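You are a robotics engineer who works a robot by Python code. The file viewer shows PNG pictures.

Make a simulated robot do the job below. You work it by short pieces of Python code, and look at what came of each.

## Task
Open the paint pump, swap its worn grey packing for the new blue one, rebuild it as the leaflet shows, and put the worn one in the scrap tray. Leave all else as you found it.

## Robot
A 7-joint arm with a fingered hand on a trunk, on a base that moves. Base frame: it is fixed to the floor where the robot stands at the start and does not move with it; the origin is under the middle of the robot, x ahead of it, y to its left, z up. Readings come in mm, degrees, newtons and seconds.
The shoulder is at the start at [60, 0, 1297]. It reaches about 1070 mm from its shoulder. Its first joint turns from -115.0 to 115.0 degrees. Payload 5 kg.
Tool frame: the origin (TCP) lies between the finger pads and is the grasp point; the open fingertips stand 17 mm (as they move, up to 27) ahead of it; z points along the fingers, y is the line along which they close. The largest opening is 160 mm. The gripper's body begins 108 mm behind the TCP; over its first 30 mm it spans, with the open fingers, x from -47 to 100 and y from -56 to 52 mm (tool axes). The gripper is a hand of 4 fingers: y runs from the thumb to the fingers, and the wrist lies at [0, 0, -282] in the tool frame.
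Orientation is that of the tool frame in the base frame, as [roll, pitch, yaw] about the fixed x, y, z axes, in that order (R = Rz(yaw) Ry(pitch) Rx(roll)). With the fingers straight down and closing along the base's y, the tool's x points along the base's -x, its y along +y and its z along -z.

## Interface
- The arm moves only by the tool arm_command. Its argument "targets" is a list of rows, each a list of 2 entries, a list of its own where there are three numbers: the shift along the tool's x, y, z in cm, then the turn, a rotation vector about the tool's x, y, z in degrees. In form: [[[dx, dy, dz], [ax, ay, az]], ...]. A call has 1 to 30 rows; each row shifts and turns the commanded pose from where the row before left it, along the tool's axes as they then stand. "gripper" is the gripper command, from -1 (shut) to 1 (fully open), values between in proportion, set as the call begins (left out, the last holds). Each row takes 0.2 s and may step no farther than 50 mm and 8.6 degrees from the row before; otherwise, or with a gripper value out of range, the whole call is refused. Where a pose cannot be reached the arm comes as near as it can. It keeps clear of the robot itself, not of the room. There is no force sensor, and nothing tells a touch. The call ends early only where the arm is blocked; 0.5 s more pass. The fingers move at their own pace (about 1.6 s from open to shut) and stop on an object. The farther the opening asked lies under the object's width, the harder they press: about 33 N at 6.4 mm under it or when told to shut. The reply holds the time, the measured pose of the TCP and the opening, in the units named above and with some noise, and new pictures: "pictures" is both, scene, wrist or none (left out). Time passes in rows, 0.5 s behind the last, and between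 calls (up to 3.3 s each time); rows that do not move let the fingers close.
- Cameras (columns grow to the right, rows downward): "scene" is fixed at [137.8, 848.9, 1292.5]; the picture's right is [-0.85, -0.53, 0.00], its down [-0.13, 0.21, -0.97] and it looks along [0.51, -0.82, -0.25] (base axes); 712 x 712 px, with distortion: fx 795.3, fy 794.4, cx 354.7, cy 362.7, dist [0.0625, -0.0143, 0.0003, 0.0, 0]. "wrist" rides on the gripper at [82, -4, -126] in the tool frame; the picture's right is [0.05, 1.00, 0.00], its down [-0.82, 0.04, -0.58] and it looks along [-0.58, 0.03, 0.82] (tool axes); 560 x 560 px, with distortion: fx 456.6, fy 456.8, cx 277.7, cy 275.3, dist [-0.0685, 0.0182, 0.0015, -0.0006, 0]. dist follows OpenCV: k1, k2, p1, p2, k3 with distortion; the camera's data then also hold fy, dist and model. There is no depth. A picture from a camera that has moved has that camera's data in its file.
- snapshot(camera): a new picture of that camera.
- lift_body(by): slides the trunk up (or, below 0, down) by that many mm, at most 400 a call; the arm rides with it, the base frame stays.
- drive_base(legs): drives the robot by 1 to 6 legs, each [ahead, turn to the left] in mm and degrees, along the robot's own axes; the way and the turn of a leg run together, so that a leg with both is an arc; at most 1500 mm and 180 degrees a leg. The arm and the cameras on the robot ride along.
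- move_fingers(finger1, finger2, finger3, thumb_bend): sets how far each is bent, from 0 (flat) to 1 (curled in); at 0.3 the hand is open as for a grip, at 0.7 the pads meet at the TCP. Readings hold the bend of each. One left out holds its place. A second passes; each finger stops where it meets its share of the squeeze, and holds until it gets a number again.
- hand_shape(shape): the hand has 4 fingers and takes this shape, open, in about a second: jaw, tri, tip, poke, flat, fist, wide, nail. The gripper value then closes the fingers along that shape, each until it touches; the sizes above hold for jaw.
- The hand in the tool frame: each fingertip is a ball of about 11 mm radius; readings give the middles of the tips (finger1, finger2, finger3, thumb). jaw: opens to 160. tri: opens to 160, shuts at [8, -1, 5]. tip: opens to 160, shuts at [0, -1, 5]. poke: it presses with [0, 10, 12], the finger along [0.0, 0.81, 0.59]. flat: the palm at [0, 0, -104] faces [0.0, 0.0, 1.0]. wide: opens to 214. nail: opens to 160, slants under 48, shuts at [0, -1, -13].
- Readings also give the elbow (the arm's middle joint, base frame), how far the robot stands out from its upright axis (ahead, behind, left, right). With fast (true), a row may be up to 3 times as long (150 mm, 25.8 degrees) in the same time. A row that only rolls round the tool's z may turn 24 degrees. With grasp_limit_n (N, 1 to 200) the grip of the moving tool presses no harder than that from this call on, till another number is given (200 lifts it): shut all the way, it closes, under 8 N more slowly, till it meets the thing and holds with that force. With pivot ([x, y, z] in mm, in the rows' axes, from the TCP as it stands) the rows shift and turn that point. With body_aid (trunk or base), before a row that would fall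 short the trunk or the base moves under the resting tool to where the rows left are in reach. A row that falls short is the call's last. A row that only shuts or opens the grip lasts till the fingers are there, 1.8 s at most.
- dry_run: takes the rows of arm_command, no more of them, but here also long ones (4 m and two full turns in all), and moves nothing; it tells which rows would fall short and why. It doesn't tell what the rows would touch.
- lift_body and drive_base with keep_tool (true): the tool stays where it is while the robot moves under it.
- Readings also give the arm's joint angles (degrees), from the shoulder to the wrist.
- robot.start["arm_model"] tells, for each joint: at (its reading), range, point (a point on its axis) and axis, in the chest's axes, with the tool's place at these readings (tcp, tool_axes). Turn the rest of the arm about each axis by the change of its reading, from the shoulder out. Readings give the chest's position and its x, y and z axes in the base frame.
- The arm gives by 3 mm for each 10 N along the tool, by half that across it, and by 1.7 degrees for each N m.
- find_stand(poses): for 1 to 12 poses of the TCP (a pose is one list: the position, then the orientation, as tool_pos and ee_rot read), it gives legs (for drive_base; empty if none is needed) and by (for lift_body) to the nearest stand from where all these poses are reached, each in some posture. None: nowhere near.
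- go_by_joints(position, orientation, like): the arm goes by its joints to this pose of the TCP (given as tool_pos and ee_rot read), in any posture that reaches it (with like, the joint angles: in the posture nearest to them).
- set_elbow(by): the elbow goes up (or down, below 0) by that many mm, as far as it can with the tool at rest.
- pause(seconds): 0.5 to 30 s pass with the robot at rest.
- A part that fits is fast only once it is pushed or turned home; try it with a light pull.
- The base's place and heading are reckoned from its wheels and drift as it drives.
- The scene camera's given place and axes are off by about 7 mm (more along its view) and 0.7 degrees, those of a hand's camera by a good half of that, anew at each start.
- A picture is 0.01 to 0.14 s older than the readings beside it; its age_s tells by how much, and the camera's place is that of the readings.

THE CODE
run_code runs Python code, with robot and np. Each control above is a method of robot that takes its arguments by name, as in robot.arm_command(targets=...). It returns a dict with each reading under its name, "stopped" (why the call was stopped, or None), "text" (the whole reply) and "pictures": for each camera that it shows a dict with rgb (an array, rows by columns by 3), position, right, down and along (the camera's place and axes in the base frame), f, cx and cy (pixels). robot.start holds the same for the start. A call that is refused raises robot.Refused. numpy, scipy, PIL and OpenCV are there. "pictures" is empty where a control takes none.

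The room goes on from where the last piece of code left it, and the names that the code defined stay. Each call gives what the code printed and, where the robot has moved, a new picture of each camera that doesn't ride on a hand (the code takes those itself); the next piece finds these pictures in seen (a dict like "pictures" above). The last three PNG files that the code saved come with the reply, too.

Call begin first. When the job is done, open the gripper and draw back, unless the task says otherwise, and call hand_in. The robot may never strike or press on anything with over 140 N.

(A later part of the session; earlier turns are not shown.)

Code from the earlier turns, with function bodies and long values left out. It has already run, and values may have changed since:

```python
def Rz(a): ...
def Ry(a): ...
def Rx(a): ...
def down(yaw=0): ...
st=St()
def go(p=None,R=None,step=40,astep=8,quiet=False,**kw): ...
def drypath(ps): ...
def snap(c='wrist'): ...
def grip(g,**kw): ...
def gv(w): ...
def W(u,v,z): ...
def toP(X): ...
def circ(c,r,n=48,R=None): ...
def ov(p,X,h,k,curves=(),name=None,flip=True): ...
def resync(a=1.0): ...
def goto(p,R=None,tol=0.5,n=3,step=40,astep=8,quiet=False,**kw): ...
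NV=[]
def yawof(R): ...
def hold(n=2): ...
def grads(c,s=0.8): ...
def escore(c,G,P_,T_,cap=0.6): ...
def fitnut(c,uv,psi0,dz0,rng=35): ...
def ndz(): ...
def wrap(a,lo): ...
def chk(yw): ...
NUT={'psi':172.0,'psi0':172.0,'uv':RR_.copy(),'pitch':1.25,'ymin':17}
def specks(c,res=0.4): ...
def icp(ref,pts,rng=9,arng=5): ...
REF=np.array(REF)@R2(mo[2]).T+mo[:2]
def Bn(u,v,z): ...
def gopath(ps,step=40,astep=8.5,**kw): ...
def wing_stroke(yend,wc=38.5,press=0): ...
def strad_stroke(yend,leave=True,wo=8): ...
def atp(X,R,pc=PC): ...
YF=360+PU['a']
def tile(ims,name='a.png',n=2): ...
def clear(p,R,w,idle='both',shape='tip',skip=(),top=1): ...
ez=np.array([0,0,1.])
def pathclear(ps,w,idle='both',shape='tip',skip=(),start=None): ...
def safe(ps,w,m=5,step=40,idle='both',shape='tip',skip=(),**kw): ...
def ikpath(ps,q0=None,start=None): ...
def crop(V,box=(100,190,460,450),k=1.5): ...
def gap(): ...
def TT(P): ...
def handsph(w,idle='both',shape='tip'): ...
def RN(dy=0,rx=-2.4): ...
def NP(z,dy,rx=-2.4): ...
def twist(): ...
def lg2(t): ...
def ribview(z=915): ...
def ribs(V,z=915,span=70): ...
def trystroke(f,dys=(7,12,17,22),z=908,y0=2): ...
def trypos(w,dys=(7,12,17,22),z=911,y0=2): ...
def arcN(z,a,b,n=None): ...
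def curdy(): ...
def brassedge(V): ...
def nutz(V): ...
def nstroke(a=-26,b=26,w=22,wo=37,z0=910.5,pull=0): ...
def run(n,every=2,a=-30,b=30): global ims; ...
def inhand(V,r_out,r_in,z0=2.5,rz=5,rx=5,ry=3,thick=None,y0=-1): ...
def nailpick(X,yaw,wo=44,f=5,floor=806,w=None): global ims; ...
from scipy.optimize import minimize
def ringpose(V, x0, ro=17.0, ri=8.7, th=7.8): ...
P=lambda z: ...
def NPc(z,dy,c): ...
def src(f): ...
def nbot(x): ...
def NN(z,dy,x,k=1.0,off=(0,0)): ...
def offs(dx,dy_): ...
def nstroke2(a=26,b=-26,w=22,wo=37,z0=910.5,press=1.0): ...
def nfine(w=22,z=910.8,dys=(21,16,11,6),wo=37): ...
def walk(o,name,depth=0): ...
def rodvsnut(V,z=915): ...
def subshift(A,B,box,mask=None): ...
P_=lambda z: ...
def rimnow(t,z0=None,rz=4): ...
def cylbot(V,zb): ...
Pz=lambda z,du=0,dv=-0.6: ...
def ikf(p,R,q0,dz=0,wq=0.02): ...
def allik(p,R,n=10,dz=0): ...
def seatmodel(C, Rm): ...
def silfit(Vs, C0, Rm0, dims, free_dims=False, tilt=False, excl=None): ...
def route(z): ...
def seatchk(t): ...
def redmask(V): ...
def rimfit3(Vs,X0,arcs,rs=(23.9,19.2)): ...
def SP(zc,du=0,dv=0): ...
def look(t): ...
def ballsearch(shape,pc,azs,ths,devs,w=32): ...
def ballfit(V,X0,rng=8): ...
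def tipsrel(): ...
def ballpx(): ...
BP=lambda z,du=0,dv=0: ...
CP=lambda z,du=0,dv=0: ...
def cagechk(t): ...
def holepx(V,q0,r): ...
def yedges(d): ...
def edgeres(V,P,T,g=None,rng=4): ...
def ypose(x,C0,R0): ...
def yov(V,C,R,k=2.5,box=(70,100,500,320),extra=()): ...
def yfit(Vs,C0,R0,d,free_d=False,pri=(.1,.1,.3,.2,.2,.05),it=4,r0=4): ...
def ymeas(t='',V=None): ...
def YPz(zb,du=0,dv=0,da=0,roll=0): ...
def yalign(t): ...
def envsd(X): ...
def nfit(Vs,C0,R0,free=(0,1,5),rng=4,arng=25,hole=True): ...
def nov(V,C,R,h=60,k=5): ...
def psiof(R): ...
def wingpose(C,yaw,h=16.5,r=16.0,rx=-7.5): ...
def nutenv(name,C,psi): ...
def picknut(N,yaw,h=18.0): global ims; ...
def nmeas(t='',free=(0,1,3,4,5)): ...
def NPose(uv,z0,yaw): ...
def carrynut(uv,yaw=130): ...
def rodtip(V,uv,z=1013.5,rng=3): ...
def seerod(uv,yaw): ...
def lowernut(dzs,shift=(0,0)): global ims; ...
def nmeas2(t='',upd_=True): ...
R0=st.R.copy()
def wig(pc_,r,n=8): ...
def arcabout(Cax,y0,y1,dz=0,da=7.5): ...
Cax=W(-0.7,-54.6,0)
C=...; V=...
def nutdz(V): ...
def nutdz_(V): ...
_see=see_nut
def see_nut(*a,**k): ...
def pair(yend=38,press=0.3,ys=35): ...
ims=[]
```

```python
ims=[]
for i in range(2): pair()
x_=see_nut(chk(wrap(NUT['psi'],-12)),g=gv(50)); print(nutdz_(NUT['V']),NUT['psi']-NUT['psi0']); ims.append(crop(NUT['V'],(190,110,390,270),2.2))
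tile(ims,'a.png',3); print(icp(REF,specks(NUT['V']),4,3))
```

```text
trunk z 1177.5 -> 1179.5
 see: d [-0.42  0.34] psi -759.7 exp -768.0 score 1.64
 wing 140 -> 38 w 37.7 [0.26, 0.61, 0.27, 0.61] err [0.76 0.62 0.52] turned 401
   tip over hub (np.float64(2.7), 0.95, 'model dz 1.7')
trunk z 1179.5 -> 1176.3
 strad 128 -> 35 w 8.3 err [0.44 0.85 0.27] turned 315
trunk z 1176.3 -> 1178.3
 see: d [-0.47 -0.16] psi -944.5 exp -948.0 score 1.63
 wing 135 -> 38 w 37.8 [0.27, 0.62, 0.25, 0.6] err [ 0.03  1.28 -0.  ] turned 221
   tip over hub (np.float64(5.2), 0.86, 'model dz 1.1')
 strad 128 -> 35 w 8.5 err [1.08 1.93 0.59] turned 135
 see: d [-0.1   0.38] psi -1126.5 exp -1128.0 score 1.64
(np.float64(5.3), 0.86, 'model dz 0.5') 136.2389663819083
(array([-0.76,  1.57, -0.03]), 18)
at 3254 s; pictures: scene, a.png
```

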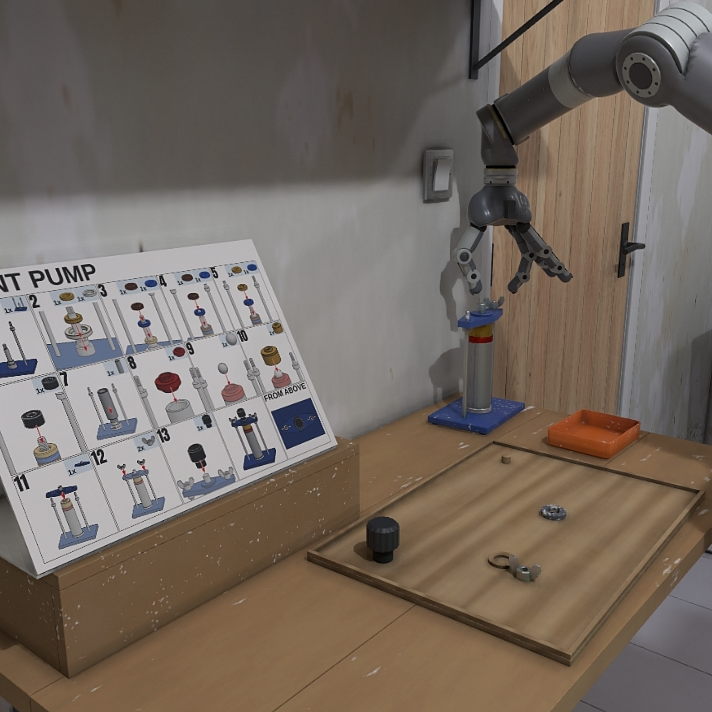

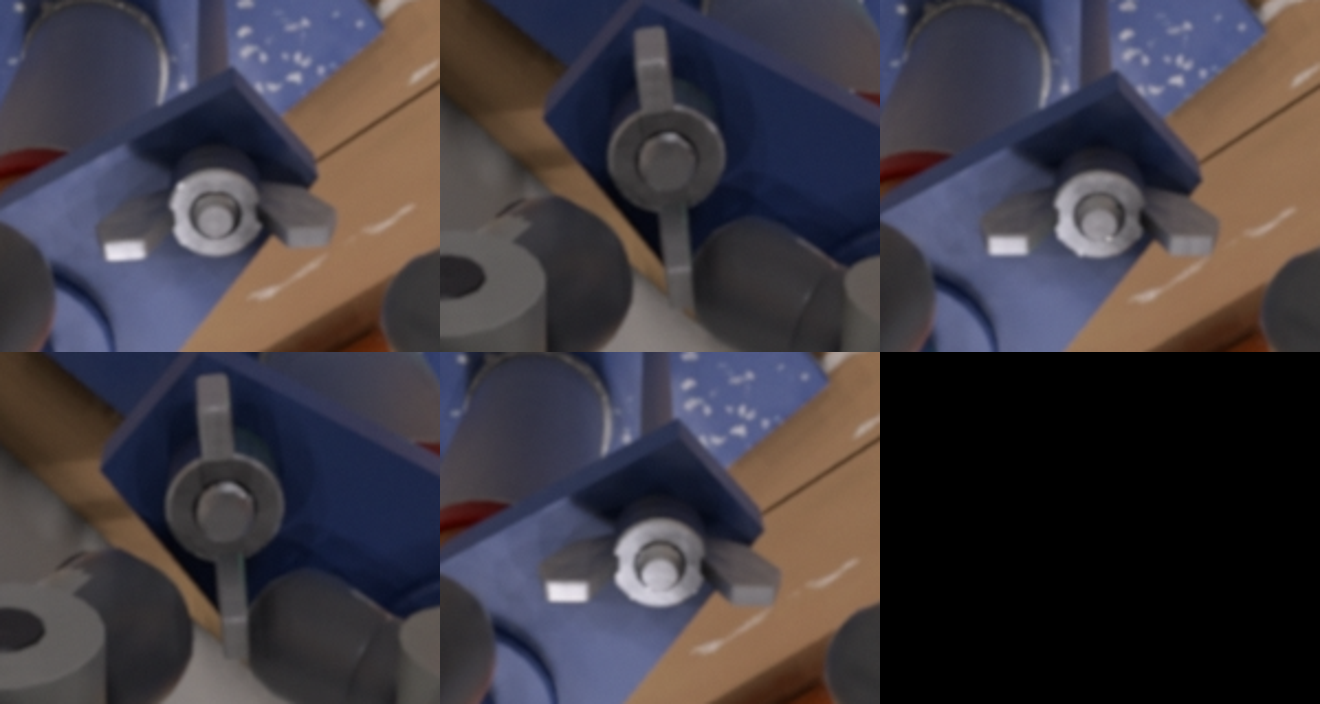

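```python
ims=[]
wing_stroke(68,10,0); print('twist',twist()); ims.append(crop(NUT['G'],(190,130,390,290),2.6))
def seeat(yaw):
    x_=see_nut(yaw,rng=25); ims.append(crop(NUT['V'],(190,110,390,270),2.6)); return x_
def CPose(yaw,z=1015.8,d=(0,0)):
    R=down(yaw)@Rx(-4); return atp(W(NUT['uv'][0]+d[0],NUT['uv'][1]+d[1],z),R,np.array([0,-0.9,4.8])),R
def couple_in(lead=62,w=16):
    yw=wrap(NUT['psi']+lead,0); assert 35<yw<141,yw
    grip(gv(w),grasp_limit_n=200); hold(2); x_=seeat(yw); yw=wrap(NUT['psi']+lead,0); d=0.6*x_[:2]
    print(clear(*CPose(yw,d=d),w,'ext',skip=[('rodR',''),('rodL','')],top=2))
    goto(*CPose(yw,1030,d),step=14,quiet=True,n=1); goto(*CPose(yw,d=d),step=6,quiet=True,tol=0.5,n=2); lg2('in'); ims.append(crop(snap(),(190,130,390,290),2.6)); return yw,d
def psinow(rng=14):
    V=snap(); x_,s=fitnut(V,NUT['uv'],NUT['psi'],max(ndz(),0),rng); return V,x_,s
yw,d=couple_in(); print(yw,d,psinow()[1:]); tile(ims,'a.png',3)
```

```text
see: d [-0.87  0.73] psi -1125.8 exp -1126.5 score 1.64
trunk z 1177.6 -> 1176.3
 wing 134 -> 68 w 38.5 [0.23, 0.61, 0.22, 0.61] err [ 1.02 -0.13 -1.66] turned 71
twist 0.23255993430605865
 see: d [ 0.36 -0.1 ] psi -1191.1 exp -1192.0 score 1.6
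[(0.5, 'yoke', 'th_nail'), (8.9, 'wall', 'cam')]
in       t3270.0 w16.3 g17.9 c0.1 e-p [ 0.  -0.4 -1.4] twist 0.18
130.88600955514403 [ 0.22 -0.06] (array([   -0.08,     0.3 , -1192.32]), np.float64(1.5903775042838575))
at 3270 s; pictures: scene, a.png
```

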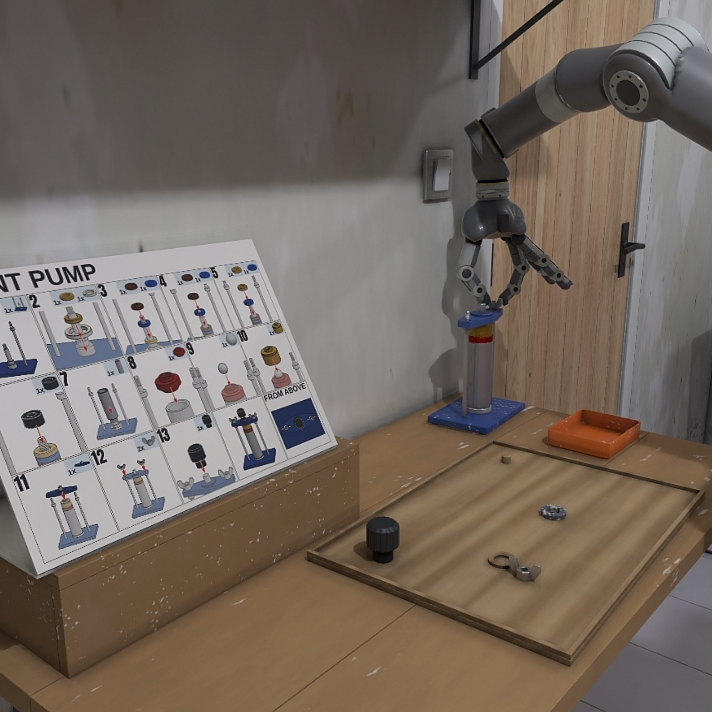

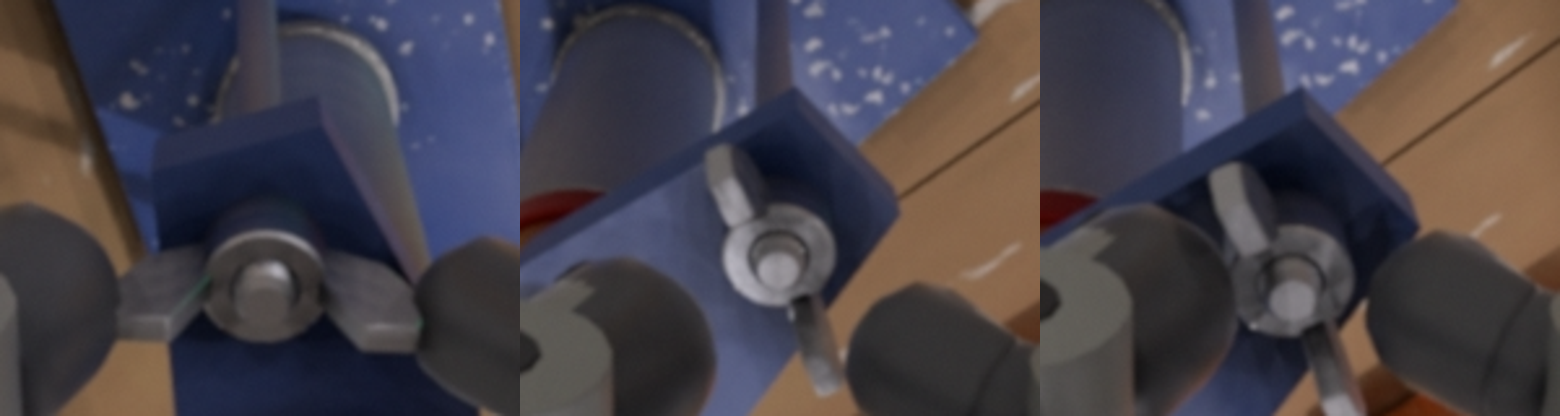

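```python
def couple_turn(yaws,d,twmax=1.6,z=1015.8):
    global ims
    for y in yaws:
        y0=yawof(st.R); n=int(np.ceil(abs(y-y0)/7)); gopath([CPose(a,z,d) for a in np.linspace(y0,y,n+1)[1:]])
        exp=NUT['psi']+min(0,(y-45-NUT['psi']+90)%180-90); NUT['psi']=exp
        V,x_,s=psinow(); NUT['psi']=x_[2]; E=st.R.T@(st.e-st.p)
        print('yaw %.0f rem %.1f lead %.1f s %.2f d %s g %.1f tw %.2f E %s tipx %s'%(y,NUT['psi']-NUT['psi0'],wrap(y-NUT['psi'],-45),s,np.round(x_[:2],1),gap(),twist(),np.round(E,1),np.array(st.last['fingertips'])[[1,3],0]))
        ims.append(crop(V,(190,130,390,290),2.3))
        if twist()>twmax or np.abs(E[:2]).max()>2.6: print('stop'); break
ims=[]; couple_turn((114,102,90,78,66),d); tile(ims,'a.png',3)
```

```text
yaw 114 rem 71.1 lead 45.6 s 1.57 d [-0.6  0.8] g 17.9 tw -0.05 E [-0.6 -1.   0.3] tipx [0.2 0.6]
yaw 102 rem 64.5 lead 40.2 s 1.48 d [-0.4  0.4] g 17.5 tw 0.20 E [-0.4 -1.2 -0.3] tipx [-0.2  0.6]
yaw 90 rem 52.4 lead 40.3 s 1.39 d [-0.6  0.2] g 17.5 tw 0.09 E [ 0.2 -0.3 -0.8] tipx [-0.2  0.6]
yaw 78 rem 40.6 lead 40.1 s 1.39 d [-0.4  1. ] g 17.5 tw 0.23 E [-0.3 -0.6 -0.5] tipx [-0.2  0.6]
yaw 66 rem 29.5 lead 39.2 s 1.38 d [-1.1  0.2] g 17.4 tw 0.08 E [ 0.5 -0.6 -0.9] tipx [-0.2 -0.2]
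at 3274 s; pictures: scene, a.png
```

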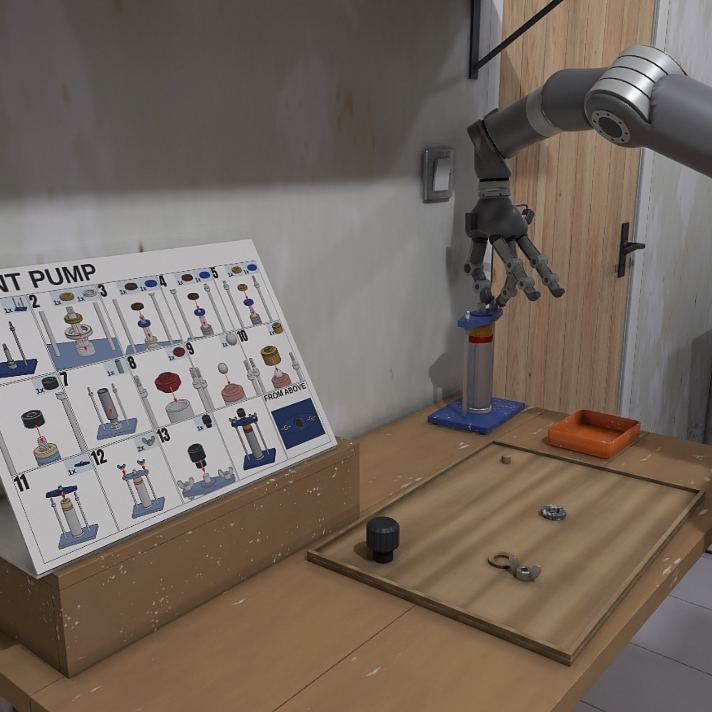

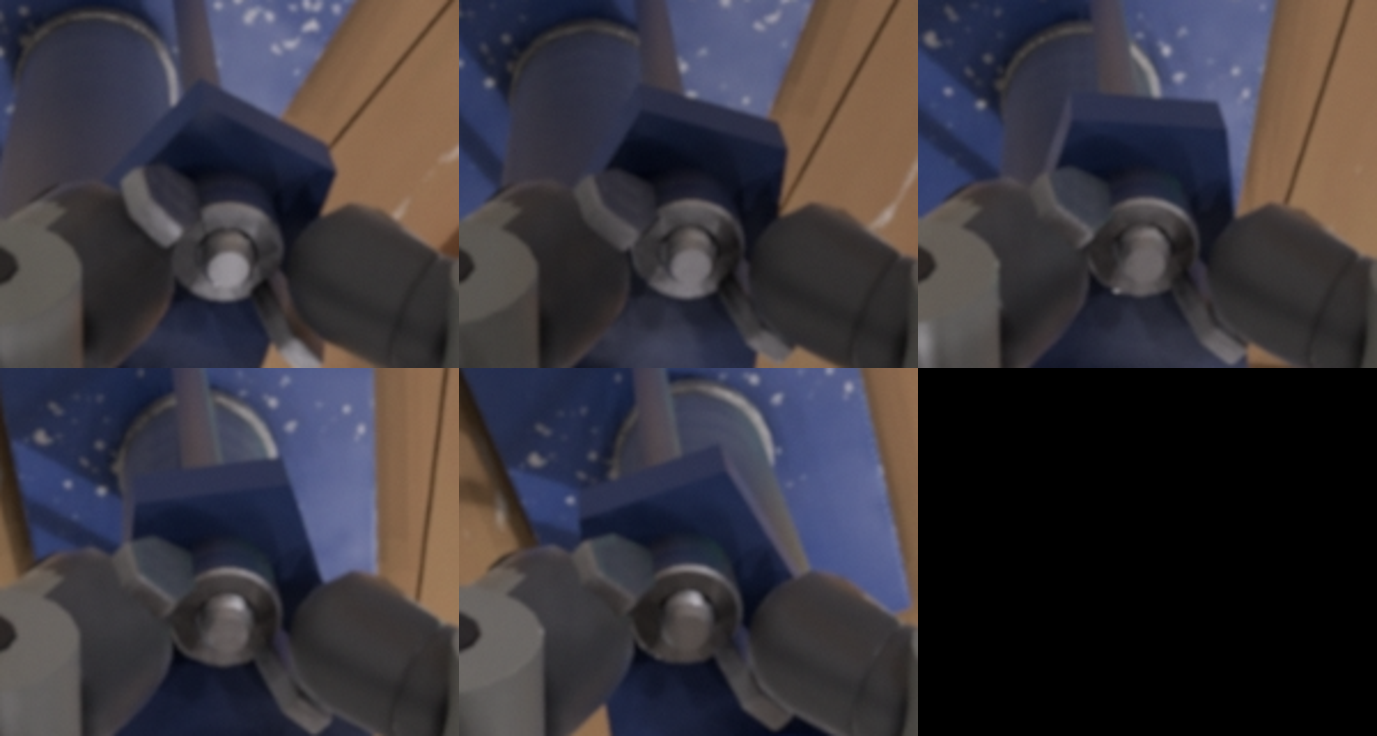

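```python
ims=[]; couple_turn((57,49,42,36,30),d); tile(ims,'a.png',3); print(st.last['joint angles'])
```

```text
yaw 57 rem 20.3 lead 39.4 s 1.38 d [-0.6  0.7] g 17.8 tw 0.06 E [ 0.2 -0.4 -0.5] tipx [-0.2 -0.1]
yaw 49 rem 12.7 lead 39.0 s 1.28 d [-0.1  1.3] g 17.3 tw 0.25 E [-0.2 -0.1 -0.5] tipx [-0.4 -0.1]
yaw 42 rem 6.7 lead 38.0 s 1.28 d [-0.7  1.2] g 18.3 tw 0.31 E [ 0.3  0.  -1.1] tipx [-0.1 -0.1]
yaw 36 rem 4.7 lead 34.0 s 1.30 d [0.  1.8] g 18.3 tw 0.31 E [-0.8  0.2 -0.5] tipx [-0.1 -0.1]
yaw 30 rem -0.8 lead 33.5 s 1.27 d [0.  0.8] g 18.6 tw 0.39 E [ 0.2 -0.7 -1.1] tipx [-0.6 -0.1]
[-9.4, 62.8, -62.3, 61.6, 21.7, 103.2, 158.1]
at 3278 s; pictures: scene, a.png
```

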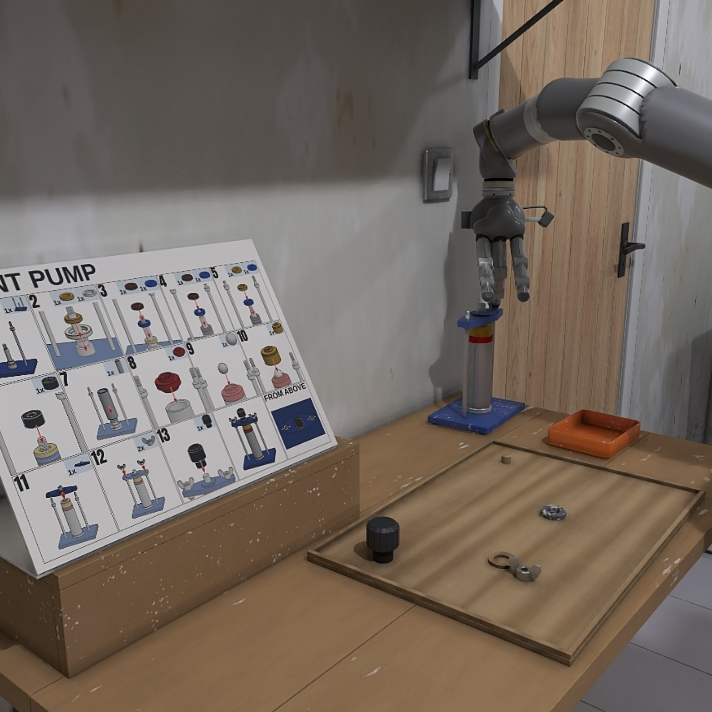

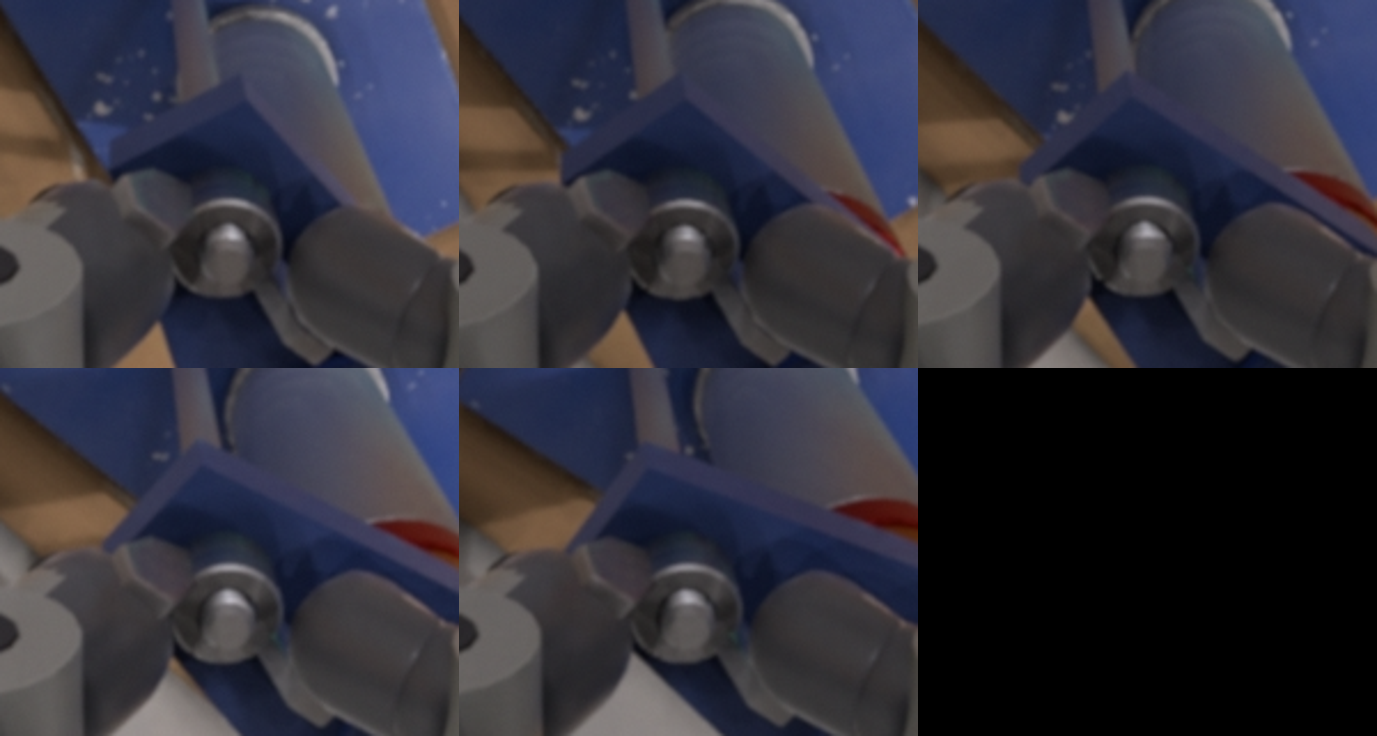

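```python
ims=[]; couple_turn((25,20),d); print(st.last['joint angles'])
gopath([CPose(a,d=d) for a in (27,34,41,48)]); lg2('back'); V,x_,s=psinow(); print(x_[2]-NUT['psi0'],s); NUT['psi']=x_[2]
goto(*CPose(48,1042,d),step=10,quiet=True,n=0); grip(gv(50)); x_=seeat(50); print(NUT['psi']-NUT['psi0']); VR1=NUT['V']; x_=seeat(110); VR2=NUT['V']; print(NUT['psi']-NUT['psi0'],icp(REF,specks(VR2),4,3))
ims=ims[:2]+[ov(VR1,W(0,-55,1010),45,5,flip=False),ov(VR2,W(0,-55,1010),45,5,flip=False)]; tile(ims,'a.png',4)
```

```text
yaw 25 rem -5.7 lead 33.4 s 1.30 d [-0.   1.6] g 18.5 tw 0.46 E [-0.5  0.3 -0. ] tipx [-0.2 -0.1]
yaw 20 rem -14.5 lead 37.2 s 1.25 d [0.2 1.8] g 16.6 tw 0.52 E [-0.6  0.2 -0.3] tipx [ 0.1 -0.1]
[-10.3, 63.6, -64.5, 62.5, 24.0, 103.7, 166.6]
back     t3280.7 w10.8 g6.2 c-1.6 e-p [-1.2 -0.2 -1.1] twist -0.04
-15.163439117193548 0.8676359130542052
 see: d [0.32 0.59] psi -1276.1 exp -1277.9 score 1.59
-13.377548443432488
 see: d [ 0.07 -0.53] psi -1275.6 exp -1276.1 score 1.76
-12.869601879612446 (array([-1.6 ,  1.13, -0.04]), 16)
at 3285 s; pictures: scene, a.png
```

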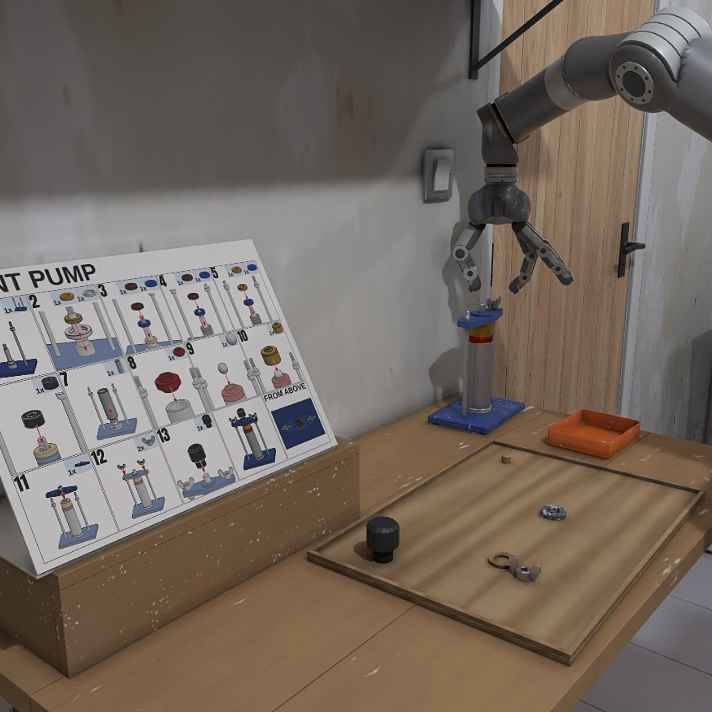

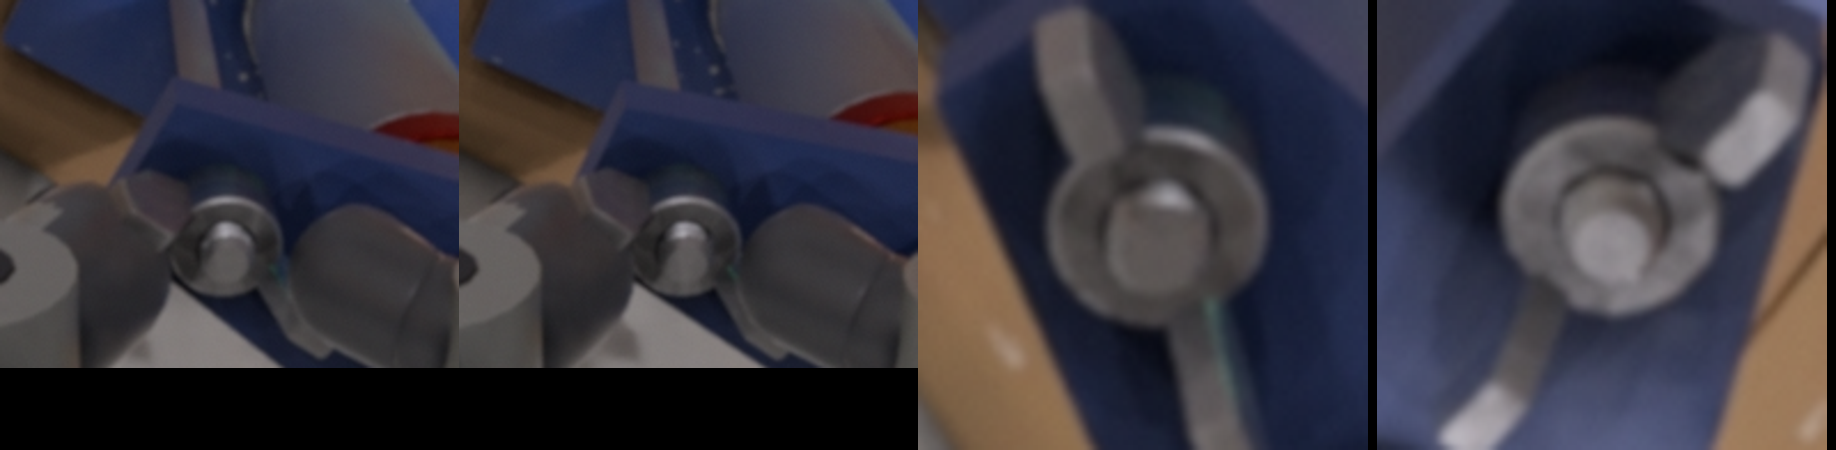

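```python
found=[]
def walk2(o,name,depth=0):
    if isinstance(o,dict):
        if 'rgb' in o:
            if o['rgb'].shape[0]==560 and 'est' in o:
                e=o['est'][0]; found.append((name,o)); 
                if e[2]>1000: print(name,np.round(e),round(float(yawof(o['est'][1]))),end=' | ')
            return
        if depth<2:
            for k,v in list(o.items()): walk2(v,name+'['+repr(k)+']',depth+1)
    elif isinstance(o,(list,tuple)) and depth<2 and len(o)<60 and o is not found:
        for i,v in enumerate(o): walk2(v,name+'[%d]'%i,depth+1)
for k,v in list(globals().items()):
    if not k.startswith('__') and k!='found': walk2(v,k)
print(len(found))
```

```text
obs[0][0] [ 685. -479. 1020.] 32 | obs[1][0] [ 607. -565. 1060.] 349 | obs[2][0] [ 636. -674. 1035.] 25 | PV[0] [ 540. -449. 1029.] 353 | PV[1] [ 637. -394. 1098.] 300 | PV[2] [ 645. -471. 1104.] 352 | PV[3] [ 601. -528. 1098.] 30 | V [ 683. -532. 1022.] 48 | TV[3] [ 549.  -44. 1044.] 190 | K0 [ 689. -478. 1085.] 352 | A0 [ 689. -479. 1044.] 352 | A1 [ 689. -479. 1043.] 352 | A2 [ 689. -478. 1044.] 352 | A3 [ 689. -479. 1051.] 352 | A4 [ 690. -477. 1076.] 352 | NV[0] [ 696. -423. 1050.] 98 | NV[1] [ 697. -423. 1050.] 53 | NV[2] [ 697. -422. 1050.] 140 | o1[0][0] [ 696. -423. 1050.] 98 | o1[1][0] [ 697. -423. 1050.] 53 | o1[2][0] [ 697. -422. 1050.] 140 | o2[0][0] [ 696. -423. 1050.] 98 | o2[1][0] [ 697. -423. 1050.] 53 | o2[2][0] [ 697. -422. 1050.] 140 | N0 [ 697. -424. 1017.] 82 | N1 [ 697. -424. 1018.] 82 | N2 [ 697. -424. 1019.] 101 | NUT['V'] [ 682. -534. 1046.] 110 | NUT['G'] [ 683. -533. 1020.] 68 | NUT['H'] [ 698. -521. 1021.] 35 | V4 [ 696. -424. 1019.] 28 | V5 [ 697. -424. 1019.] 50 | V6 [ 696. -424. 1019.] 138 | V7 [ 697. -425. 1018.] 48 | V8 [ 697. -423. 1019.] 138 | V9 [ 696. -425.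 1048.] 48 | G0 [ 698. -424. 1025.] 90 | G1 [ 699. -425. 1031.] 90 | G2 [ 699. -425. 1031.] 90 | G3 [ 699. -423. 1026.] 90 | G4 [ 699. -424. 1023.] 90 | G5 [ 698. -425. 1051.] 90 | G6 [ 662. -523. 1023.] 137 | G7 [ 662. -523. 1023.] 137 | G8 [ 662. -524. 1028.] 137 | G9 [ 661. -523. 1068.] 137 | YV[0] [ 578. -458. 1049.] 349 | YV[1] [ 684. -478. 1055.] 349 | YV[2] [ 685. -478. 1055.] 24 | Y0 [ 686. -479. 1021.] 349 | Y1 [ 685. -479. 1020.] 349 | Y2 [ 684. -478. 1024.] 349 | Y3 [ 684. -479. 1024.] 349 | Y4 [ 685. -479. 1065.] 349 | Wv [ 685. -479. 1065.] 349 | Vc [ 685. -478. 1055.] 35 | V_drop [ 685. -479. 1020.] 32 | Vs1 [ 607. -565. 1060.] 349 | Vs1b [ 607. -566. 1061.] 349 | Vs2 [ 636. -674. 1035.] 25 | VS[0] [ 685. -479. 1020.] 32 | VS[1] [ 607. -565. 1060.] 349 | VS[2] [ 636. -674. 1035.] 25 | PROF[160][1] [ 341.  400. 1091.] 294 | PROF[100][1] [ 341.  400. 1091.] 294 | PROF[60][1] [ 341.  400. 1091.] 294 | PROF[20][1] [ 341.  400. 1090.] 294 | PROF[36][1] [ 341.  400. 1091.] 294 | Vq1 [ 684. -481. 1035.] 85 | VS6 [ 683. -475. 1027.] 279 | VY5 [ 612. -473. 1058.] 359 | VY6 [ 695. -477. 1073.] 359 | VY7 [ 684. -477. 1060.] 359 | NUT_H [ 661. -522. 1024.] 140 | NUT_V [ 674. -533. 1051.] 41 | NUT_G [ 674. -534. 1027.] 138 | VR1 [ 683. -533. 1046.] 50 | VR2 [ 682. -534. 1046.] 110 | 142
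at 3285 s; pictures: none, as the robot has not moved
```

```python
NVr=[]
for Vo in NV:
    yaw=yawof(Vo['est'][1]); goto(W(*NUT['uv'],Vo['est'][0][2]),down(yaw),quiet=True,n=1,tol=0.8); NVr.append(snap())
def protr(V,X0):
    G=grads(V,0.7); t=np.linspace(0,2*np.pi,36,endpoint=False); D_=np.c_[np.cos(t),np.sin(t),0*t]; T_=np.c_[-np.sin(t),np.cos(t),0*t]
    f=lambda x:-escore(V,G,X0+np.r_[x,0]+D_*8.7,T_,1.5).mean()
    g=np.arange(-4,4.1,.25); b=min((f((a,c)),a,c) for a in g for c in g); r=minimize(f,b[1:],method='Nelder-Mead',options=dict(initial_simplex=np.array(b[1:])+np.array([[0,0],[.2,0],[0,.2]]))); C=X0+np.r_[r.x,0]
    v=C-np.array(V['position']); v[2]=0; v/=np.linalg.norm(v)
    return C,v
ims=[]
for Vs_,X in ((NV,None),(NVr,W(*NUT['uv'],1008.1))):
    for V in Vs_:
        X0=np.r_[V['est'][0][:2],1008.1] if X is None else X
        C,v=protr(V,X0); ims.append(ov(V,C,32,9,[circ(C,8.7,24),circ(C+ez*4.5,3.1,12)],flip=False))
tile(ims,'a.png',3)
```

```text
at 3291 s; pictures: scene, a.png
```

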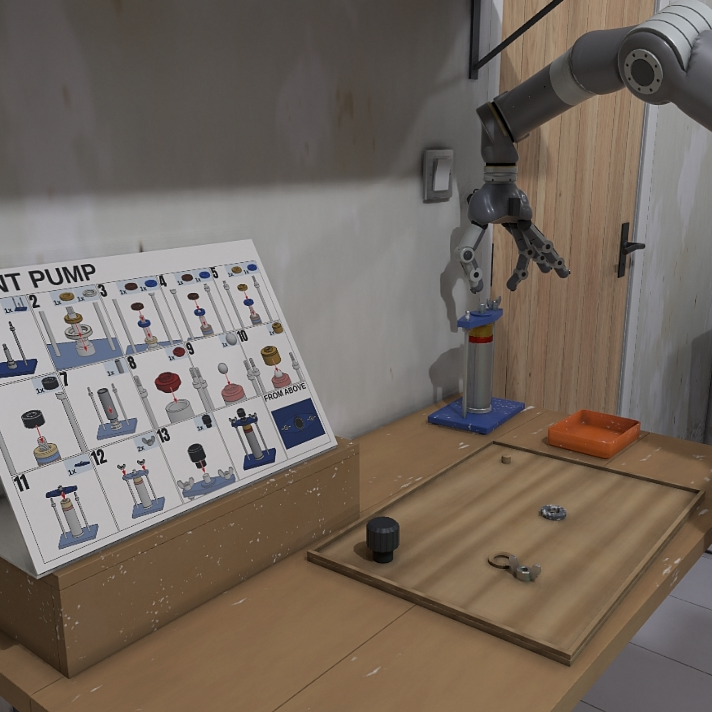

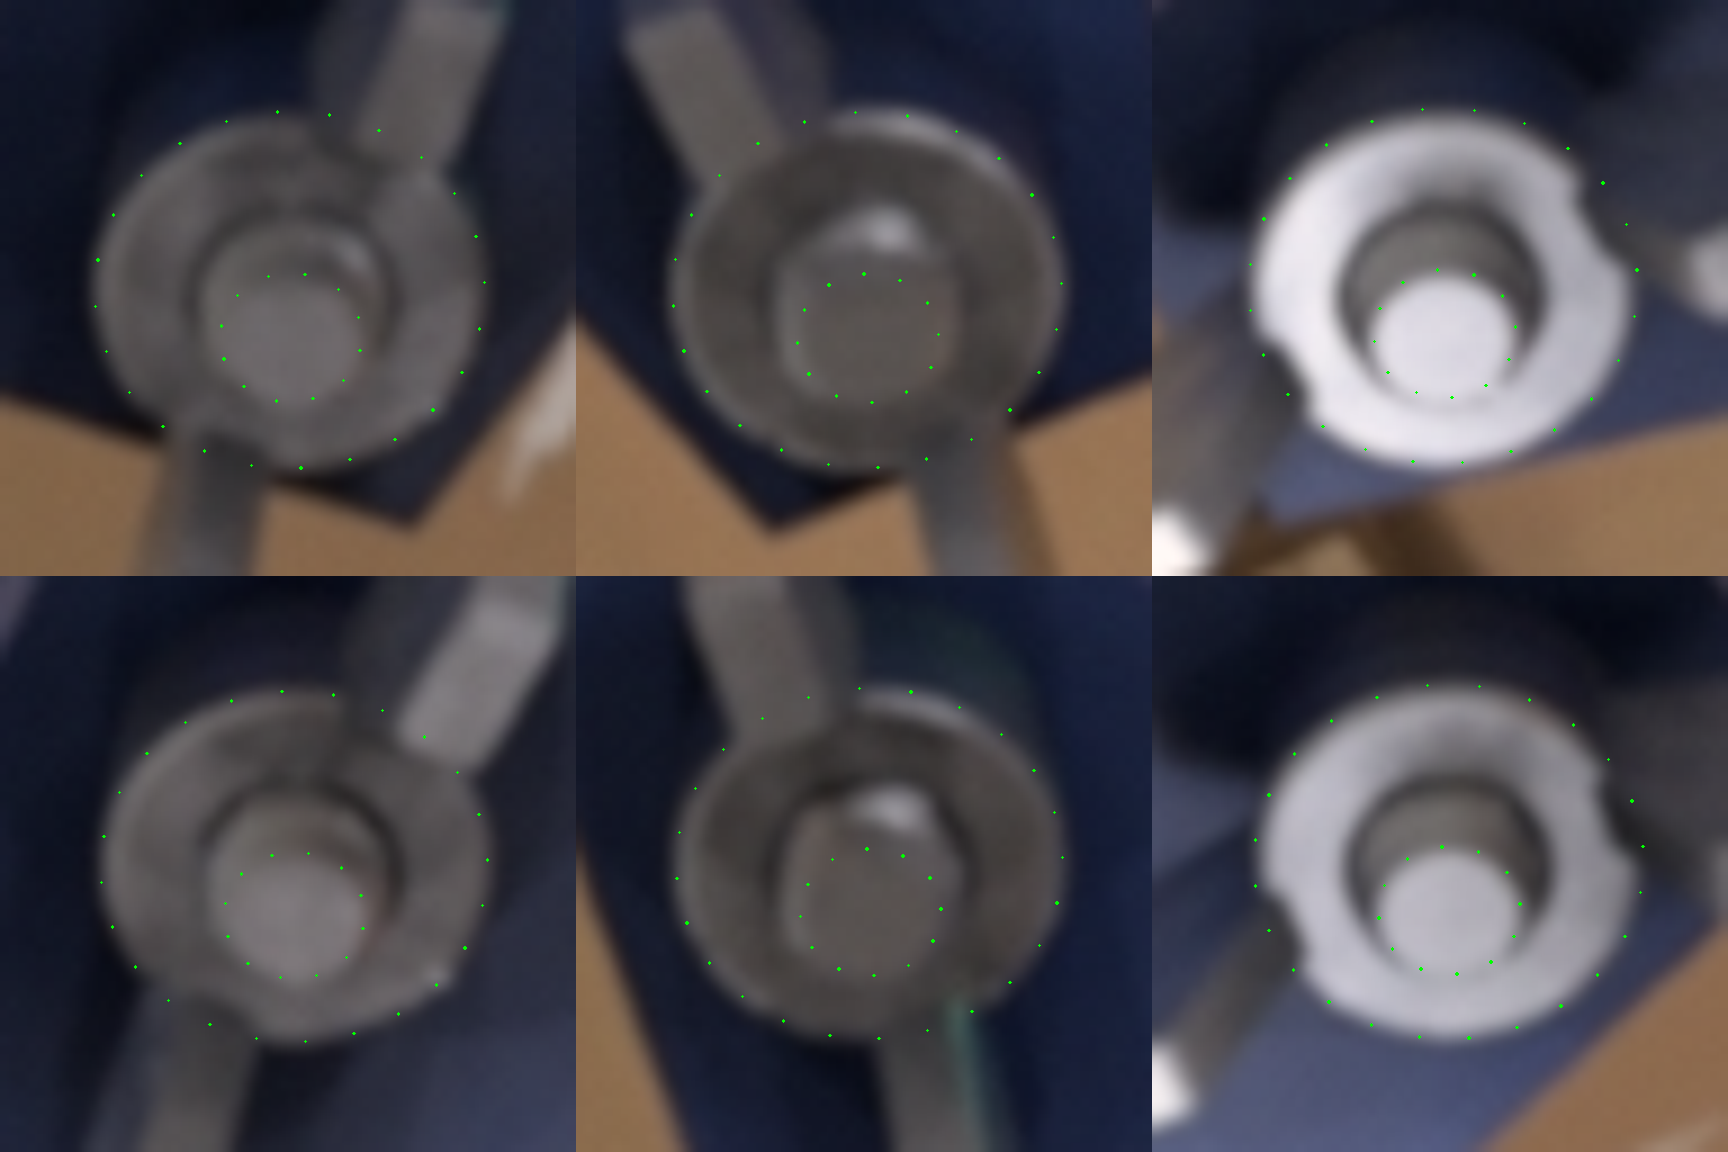

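```python
def WPose(yaw,th=0,z=1016.2,d=(0,0)):
    R=down(yaw)@Ry(th)@Rx(-2.4); return atp(W(NUT['uv'][0]+d[0],NUT['uv'][1]+d[1],z),R,np.array([0,-1.0,4.8])),R
for th in (6,10,14):
    print(th,[(y,clear(*WPose(y,th),50,skip=[('rodR','')],top=2)) for y in (165,130)],clear(*WPose(165,th,1042),50))
ps=[WPose(140,10,1044),WPose(164.4,10,1044),WPose(164.4,10),WPose(120,10)]
ikpath(ps); drypath(ps)
```

```text
6 [(165, [(-3.0, 'yoke', 'th_nail'), (-2.0, 'spigot', 'th_tip')]), (130, [(2.0, 'yoke', 'th_nail'), (10.9, 'core', 'th_tip')])] (9.6, 'spigot', 'th_nail')
10 [(165, [(-3.2, 'yoke', 'th_nail'), (-2.2, 'spigot', 'th_tip')]), (130, [(2.6, 'yoke', 'th_nail'), (10.9, 'core', 'th_tip')])] (9.9, 'spigot', 'th_nail')
14 [(165, [(-3.2, 'yoke', 'th_nail'), (-2.4, 'spigot', 'th_tip')]), (130, [(3.5, 'yoke', 'th_nail'), (11.0, 'core', 'th_tip')])] (10.3, 'spigot', 'th_nail')
[ -9.  43. -38.  78.   5.  68.  74.] err 0.0 q7 64.0 74.0
[ -7.  42. -38.  80.  11.  67.  46.] err 0.0 q7 46.0 74.0
[ -8.  44. -38.  81.  14.  64.  46.] err 0.0 q7 46.0 46.0
[ -9.  46. -38.  77.   3.  69.  96.] err 0.0 q7 46.0 96.0
every row is in reach
at 3291 s; pictures: scene
```

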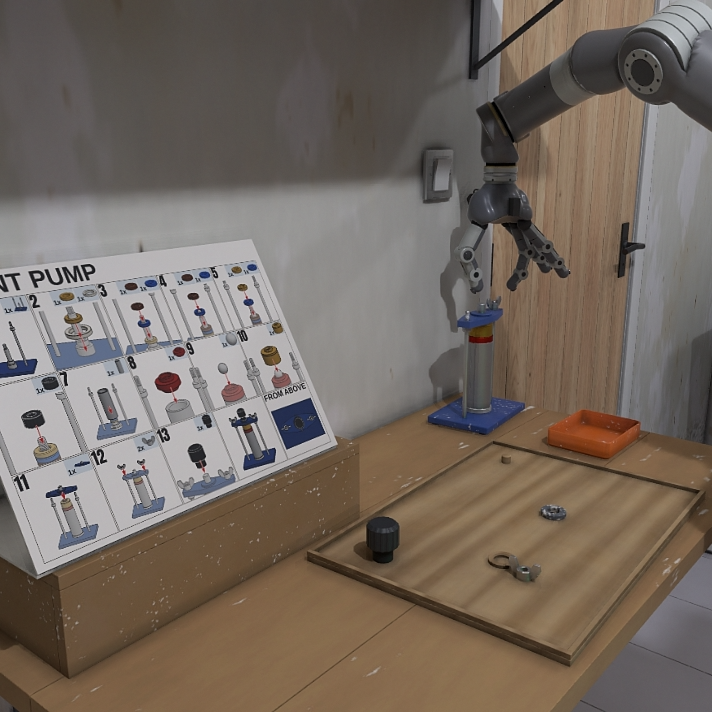

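```python
grip(gv(30)); hold(1)
def BtoA(): return [(W(-130,-20,1075),down(130))]+[(Bn(-220,100,1060),down(y)) for y in (165,200,240,280,315)]+[(Bn(-170,40,1070),down(YF))]
ps=[(st.p+ez*22,st.R)]+BtoA()+[(W(-60,-50,1065),down(20)),CPose(33,1045)]
ikpath(ps+[CPose(33),CPose(0),CPose(-25)]); print([clear(*CPose(y),17,'ext',skip=[('rodR','')],top=2) for y in (33,10,-3,-20)])
safe(ps,30,m=6); resync(0.8); grip(gv(16)); hold(2); V,x_,s=psinow(); print(x_,s,x_[2]-NUT['psi0']); drypath([CPose(35,1045),CPose(35),CPose(0),CPose(-25)])
crop(V,(190,110,390,270),3).save('a.png')
```

```text
[ -3.  49. -38.  63.   1.  92.  64.] err 0.0 q7 64.0 65.0
[-11.  28. -38.  97.  -2.  74.  80.] err 0.0 q7 64.0 80.0
[-30.  12. -38. 118.  -7.  62.  68.] err 0.0 q7 68.0 80.0
[-30.  12. -38. 118.  -7.  62.  33.] err 0.0 q7 33.0 68.0
[-30.  12. -38. 118.  -7.  62.  -7.] err 0.0 q7 -7.0 33.0
[-30.  12. -38. 118.  -7.  62. -47.] err 0.0 q7 -47.0 -7.0
[-30.  12. -38. 118.  -7.  62. -82.] err 0.0 q7 -82.0 -47.0
[ -20.   20.  -38.  108.   -4.   67. -128.] err 0.0 q7 -128.0 -82.0
[  -3.   38.  -33.   80.   -1.   80. -172.] err 0.7 q7 -172.0 -128.0
[  21.   47.    7.   60.  -30.   90. -172.] err 1.6 q7 -172.0 -172.0
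[  22.   49.    7.   62.  -29.   87. -171.] err 0.1 q7 -172.0 -171.0
[  23.   47.    7.   64.  -26.   83. -137.] err 0.0 q7 -171.0 -137.0
[  23.   46.    7.   67.  -24.   79. -111.] err 0.0 q7 -137.0 -111.0
[[(0.6, 'yoke', 'th_nail'), (11.7, 'core', 'f2_nail')], [(4.1, 'yoke', 'f2_nail'), (8.2, 'spigot', 'f2_hub')], [(4.1, 'yoke', 'f2_nail'), (7.7, 'spigot', 'f2')], [(3.8, 'yoke', 'th_nail'), (8.4, 'spigot', 'f2_hub')]]
[(7.3, 'wall', 'cam'), (7.3, 'wall', 'cam'), (97.3, 'core', 'th_nail'), (119.1, 'yoke', 'idle+30_tip'), (90.7, 'yoke', 'idle_nail'), (90.6, 'yoke', 'idle_nail'), (98.6, 'yoke', 'idle_nail'), (133.4, 'yoke', 'idle-30_tip'), (54.1, 'yoke', 'th_nail'), (25.1, 'rodR', 'th_tip')]
every row is in reach

t 3302.2 est [ 681.01 -531.08 1049.13] err [-1.1   1.41 -0.72] [ 0.32 -0.23  0.35] w 30.3 q [21.4, 47.5, 6.5, 60.0, -29.1, 90.7, -173.0] elbz 1408.2 
[    0.59     0.73 -1275.29] 1.5244672583906467 -12.58671251271494
every row is in reach
at 3304 s; pictures: scene, a.png
```

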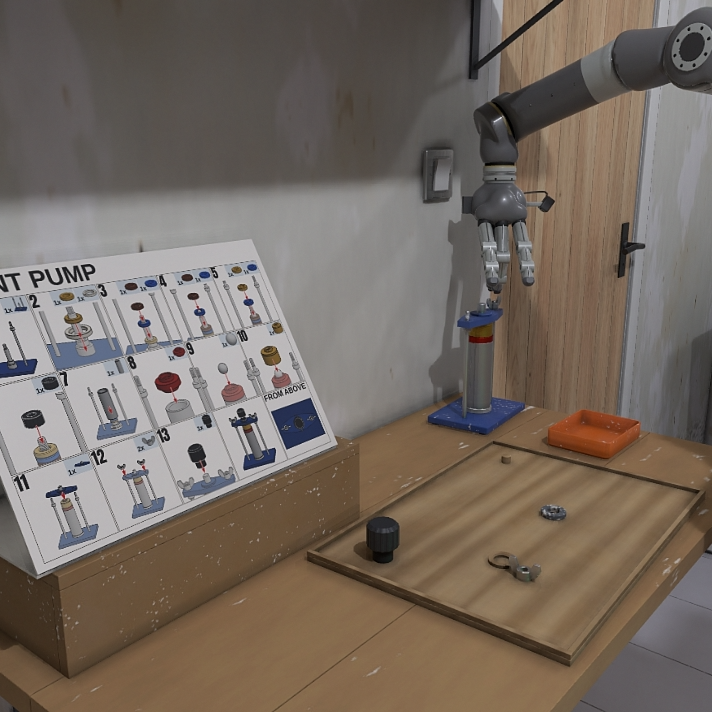

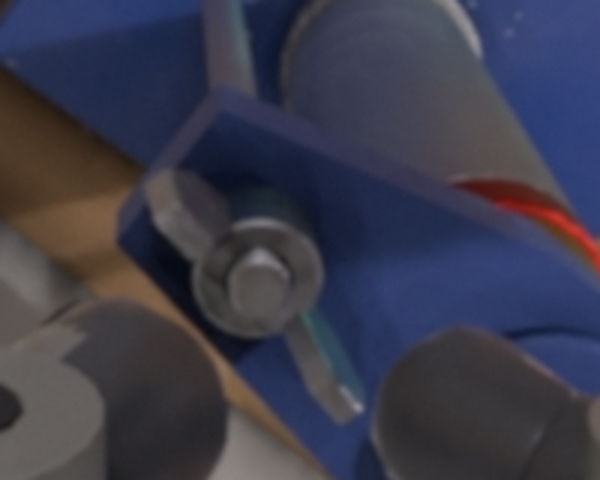

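```python
def couple_turn(yaws,d,twmax=1.3,z=1015.8):
    global ims
    for y in yaws:
        y0=(yawof(st.R)+180)%360-180; n=int(np.ceil(abs(y-y0)/7)); gopath([CPose(a,z,d) for a in np.linspace(y0,y,n+1)[1:]])
        old=NUT['psi']; NUT['psi']=old+0.5*min(0,(y-40-old+90)%180-90)
        V,x_,s=psinow(10); NUT['psi']=x_[2]; E=st.R.T@(st.e-st.p); lead=wrap(y-NUT['psi'],-45)
        print('yaw %.0f rem %.1f lead %.1f s %.2f d %s g %.1f tw %.2f E %s tipx %s'%(y,NUT['psi']-NUT['psi0'],lead,s,np.round(x_[:2],1),gap(),twist(),np.round(E,1),np.array(st.last['fingertips'])[[1,3],0]))
        ims.append(crop(V,(190,130,390,290),2.3))
        if twist()>twmax or np.abs(E[:2]).max()>2.6 or lead<26: print('stop'); break
d=np.array([0.3,0.4]); ims=[]
goto(*CPose(34,1030,d),step=10,quiet=True,n=1); goto(*CPose(34,1015.8,d),step=5,quiet=True,tol=0.5,n=2); lg2('in'); ims.append(crop(snap(),(190,130,390,290),2.3))
couple_turn((27,21,15,9,3,-3,-9),d); tile(ims,'a.png',4)
```

```text
in       t3307.1 w16.7 g17.3 c-0.0 e-p [-0.  -1.1  1. ] twist 0.11
yaw 27 rem -14.0 lead 43.7 s 1.38 d [0.2 1.7] g 17.3 tw 0.05 E [-0.8 -0.6  0.5] tipx [ 0.2 -0.4]
yaw 21 rem -14.7 lead 38.4 s 1.36 d [0.5 1.1] g 18.2 tw 0.26 E [-0.7 -0.9  0.1] tipx [ 0.8 -0.4]
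yaw 15 rem -17.5 lead 35.2 s 1.36 d [0.2 1. ] g 19.1 tw 0.36 E [-0.1 -0.9 -0.1] tipx [0.4 0.2]
yaw 9 rem -22.5 lead 34.2 s 1.35 d [0.5 0.9] g 19.8 tw 0.48 E [-0.7 -1.  -0.1] tipx [-0.8  0.1]
yaw 3 rem -25.8 lead 31.5 s 1.25 d [1.2 1.3] g 19.5 tw 0.44 E [-0.5  0.1 -1. ] tipx [-0.1  0.1]
yaw -3 rem -34.1 lead 33.8 s 1.29 d [-0.2  1.1] g 17.4 tw 0.75 E [-0.3 -0.8  0.5] tipx [-0.1 -0.1]
yaw -9 rem -40.2 lead 33.9 s 1.21 d [0.3 1.2] g 18.1 tw 0.77 E [-0.7 -0.4  0.5] tipx [-0.4 -0.1]
at 3312 s; pictures: scene, a.png
```

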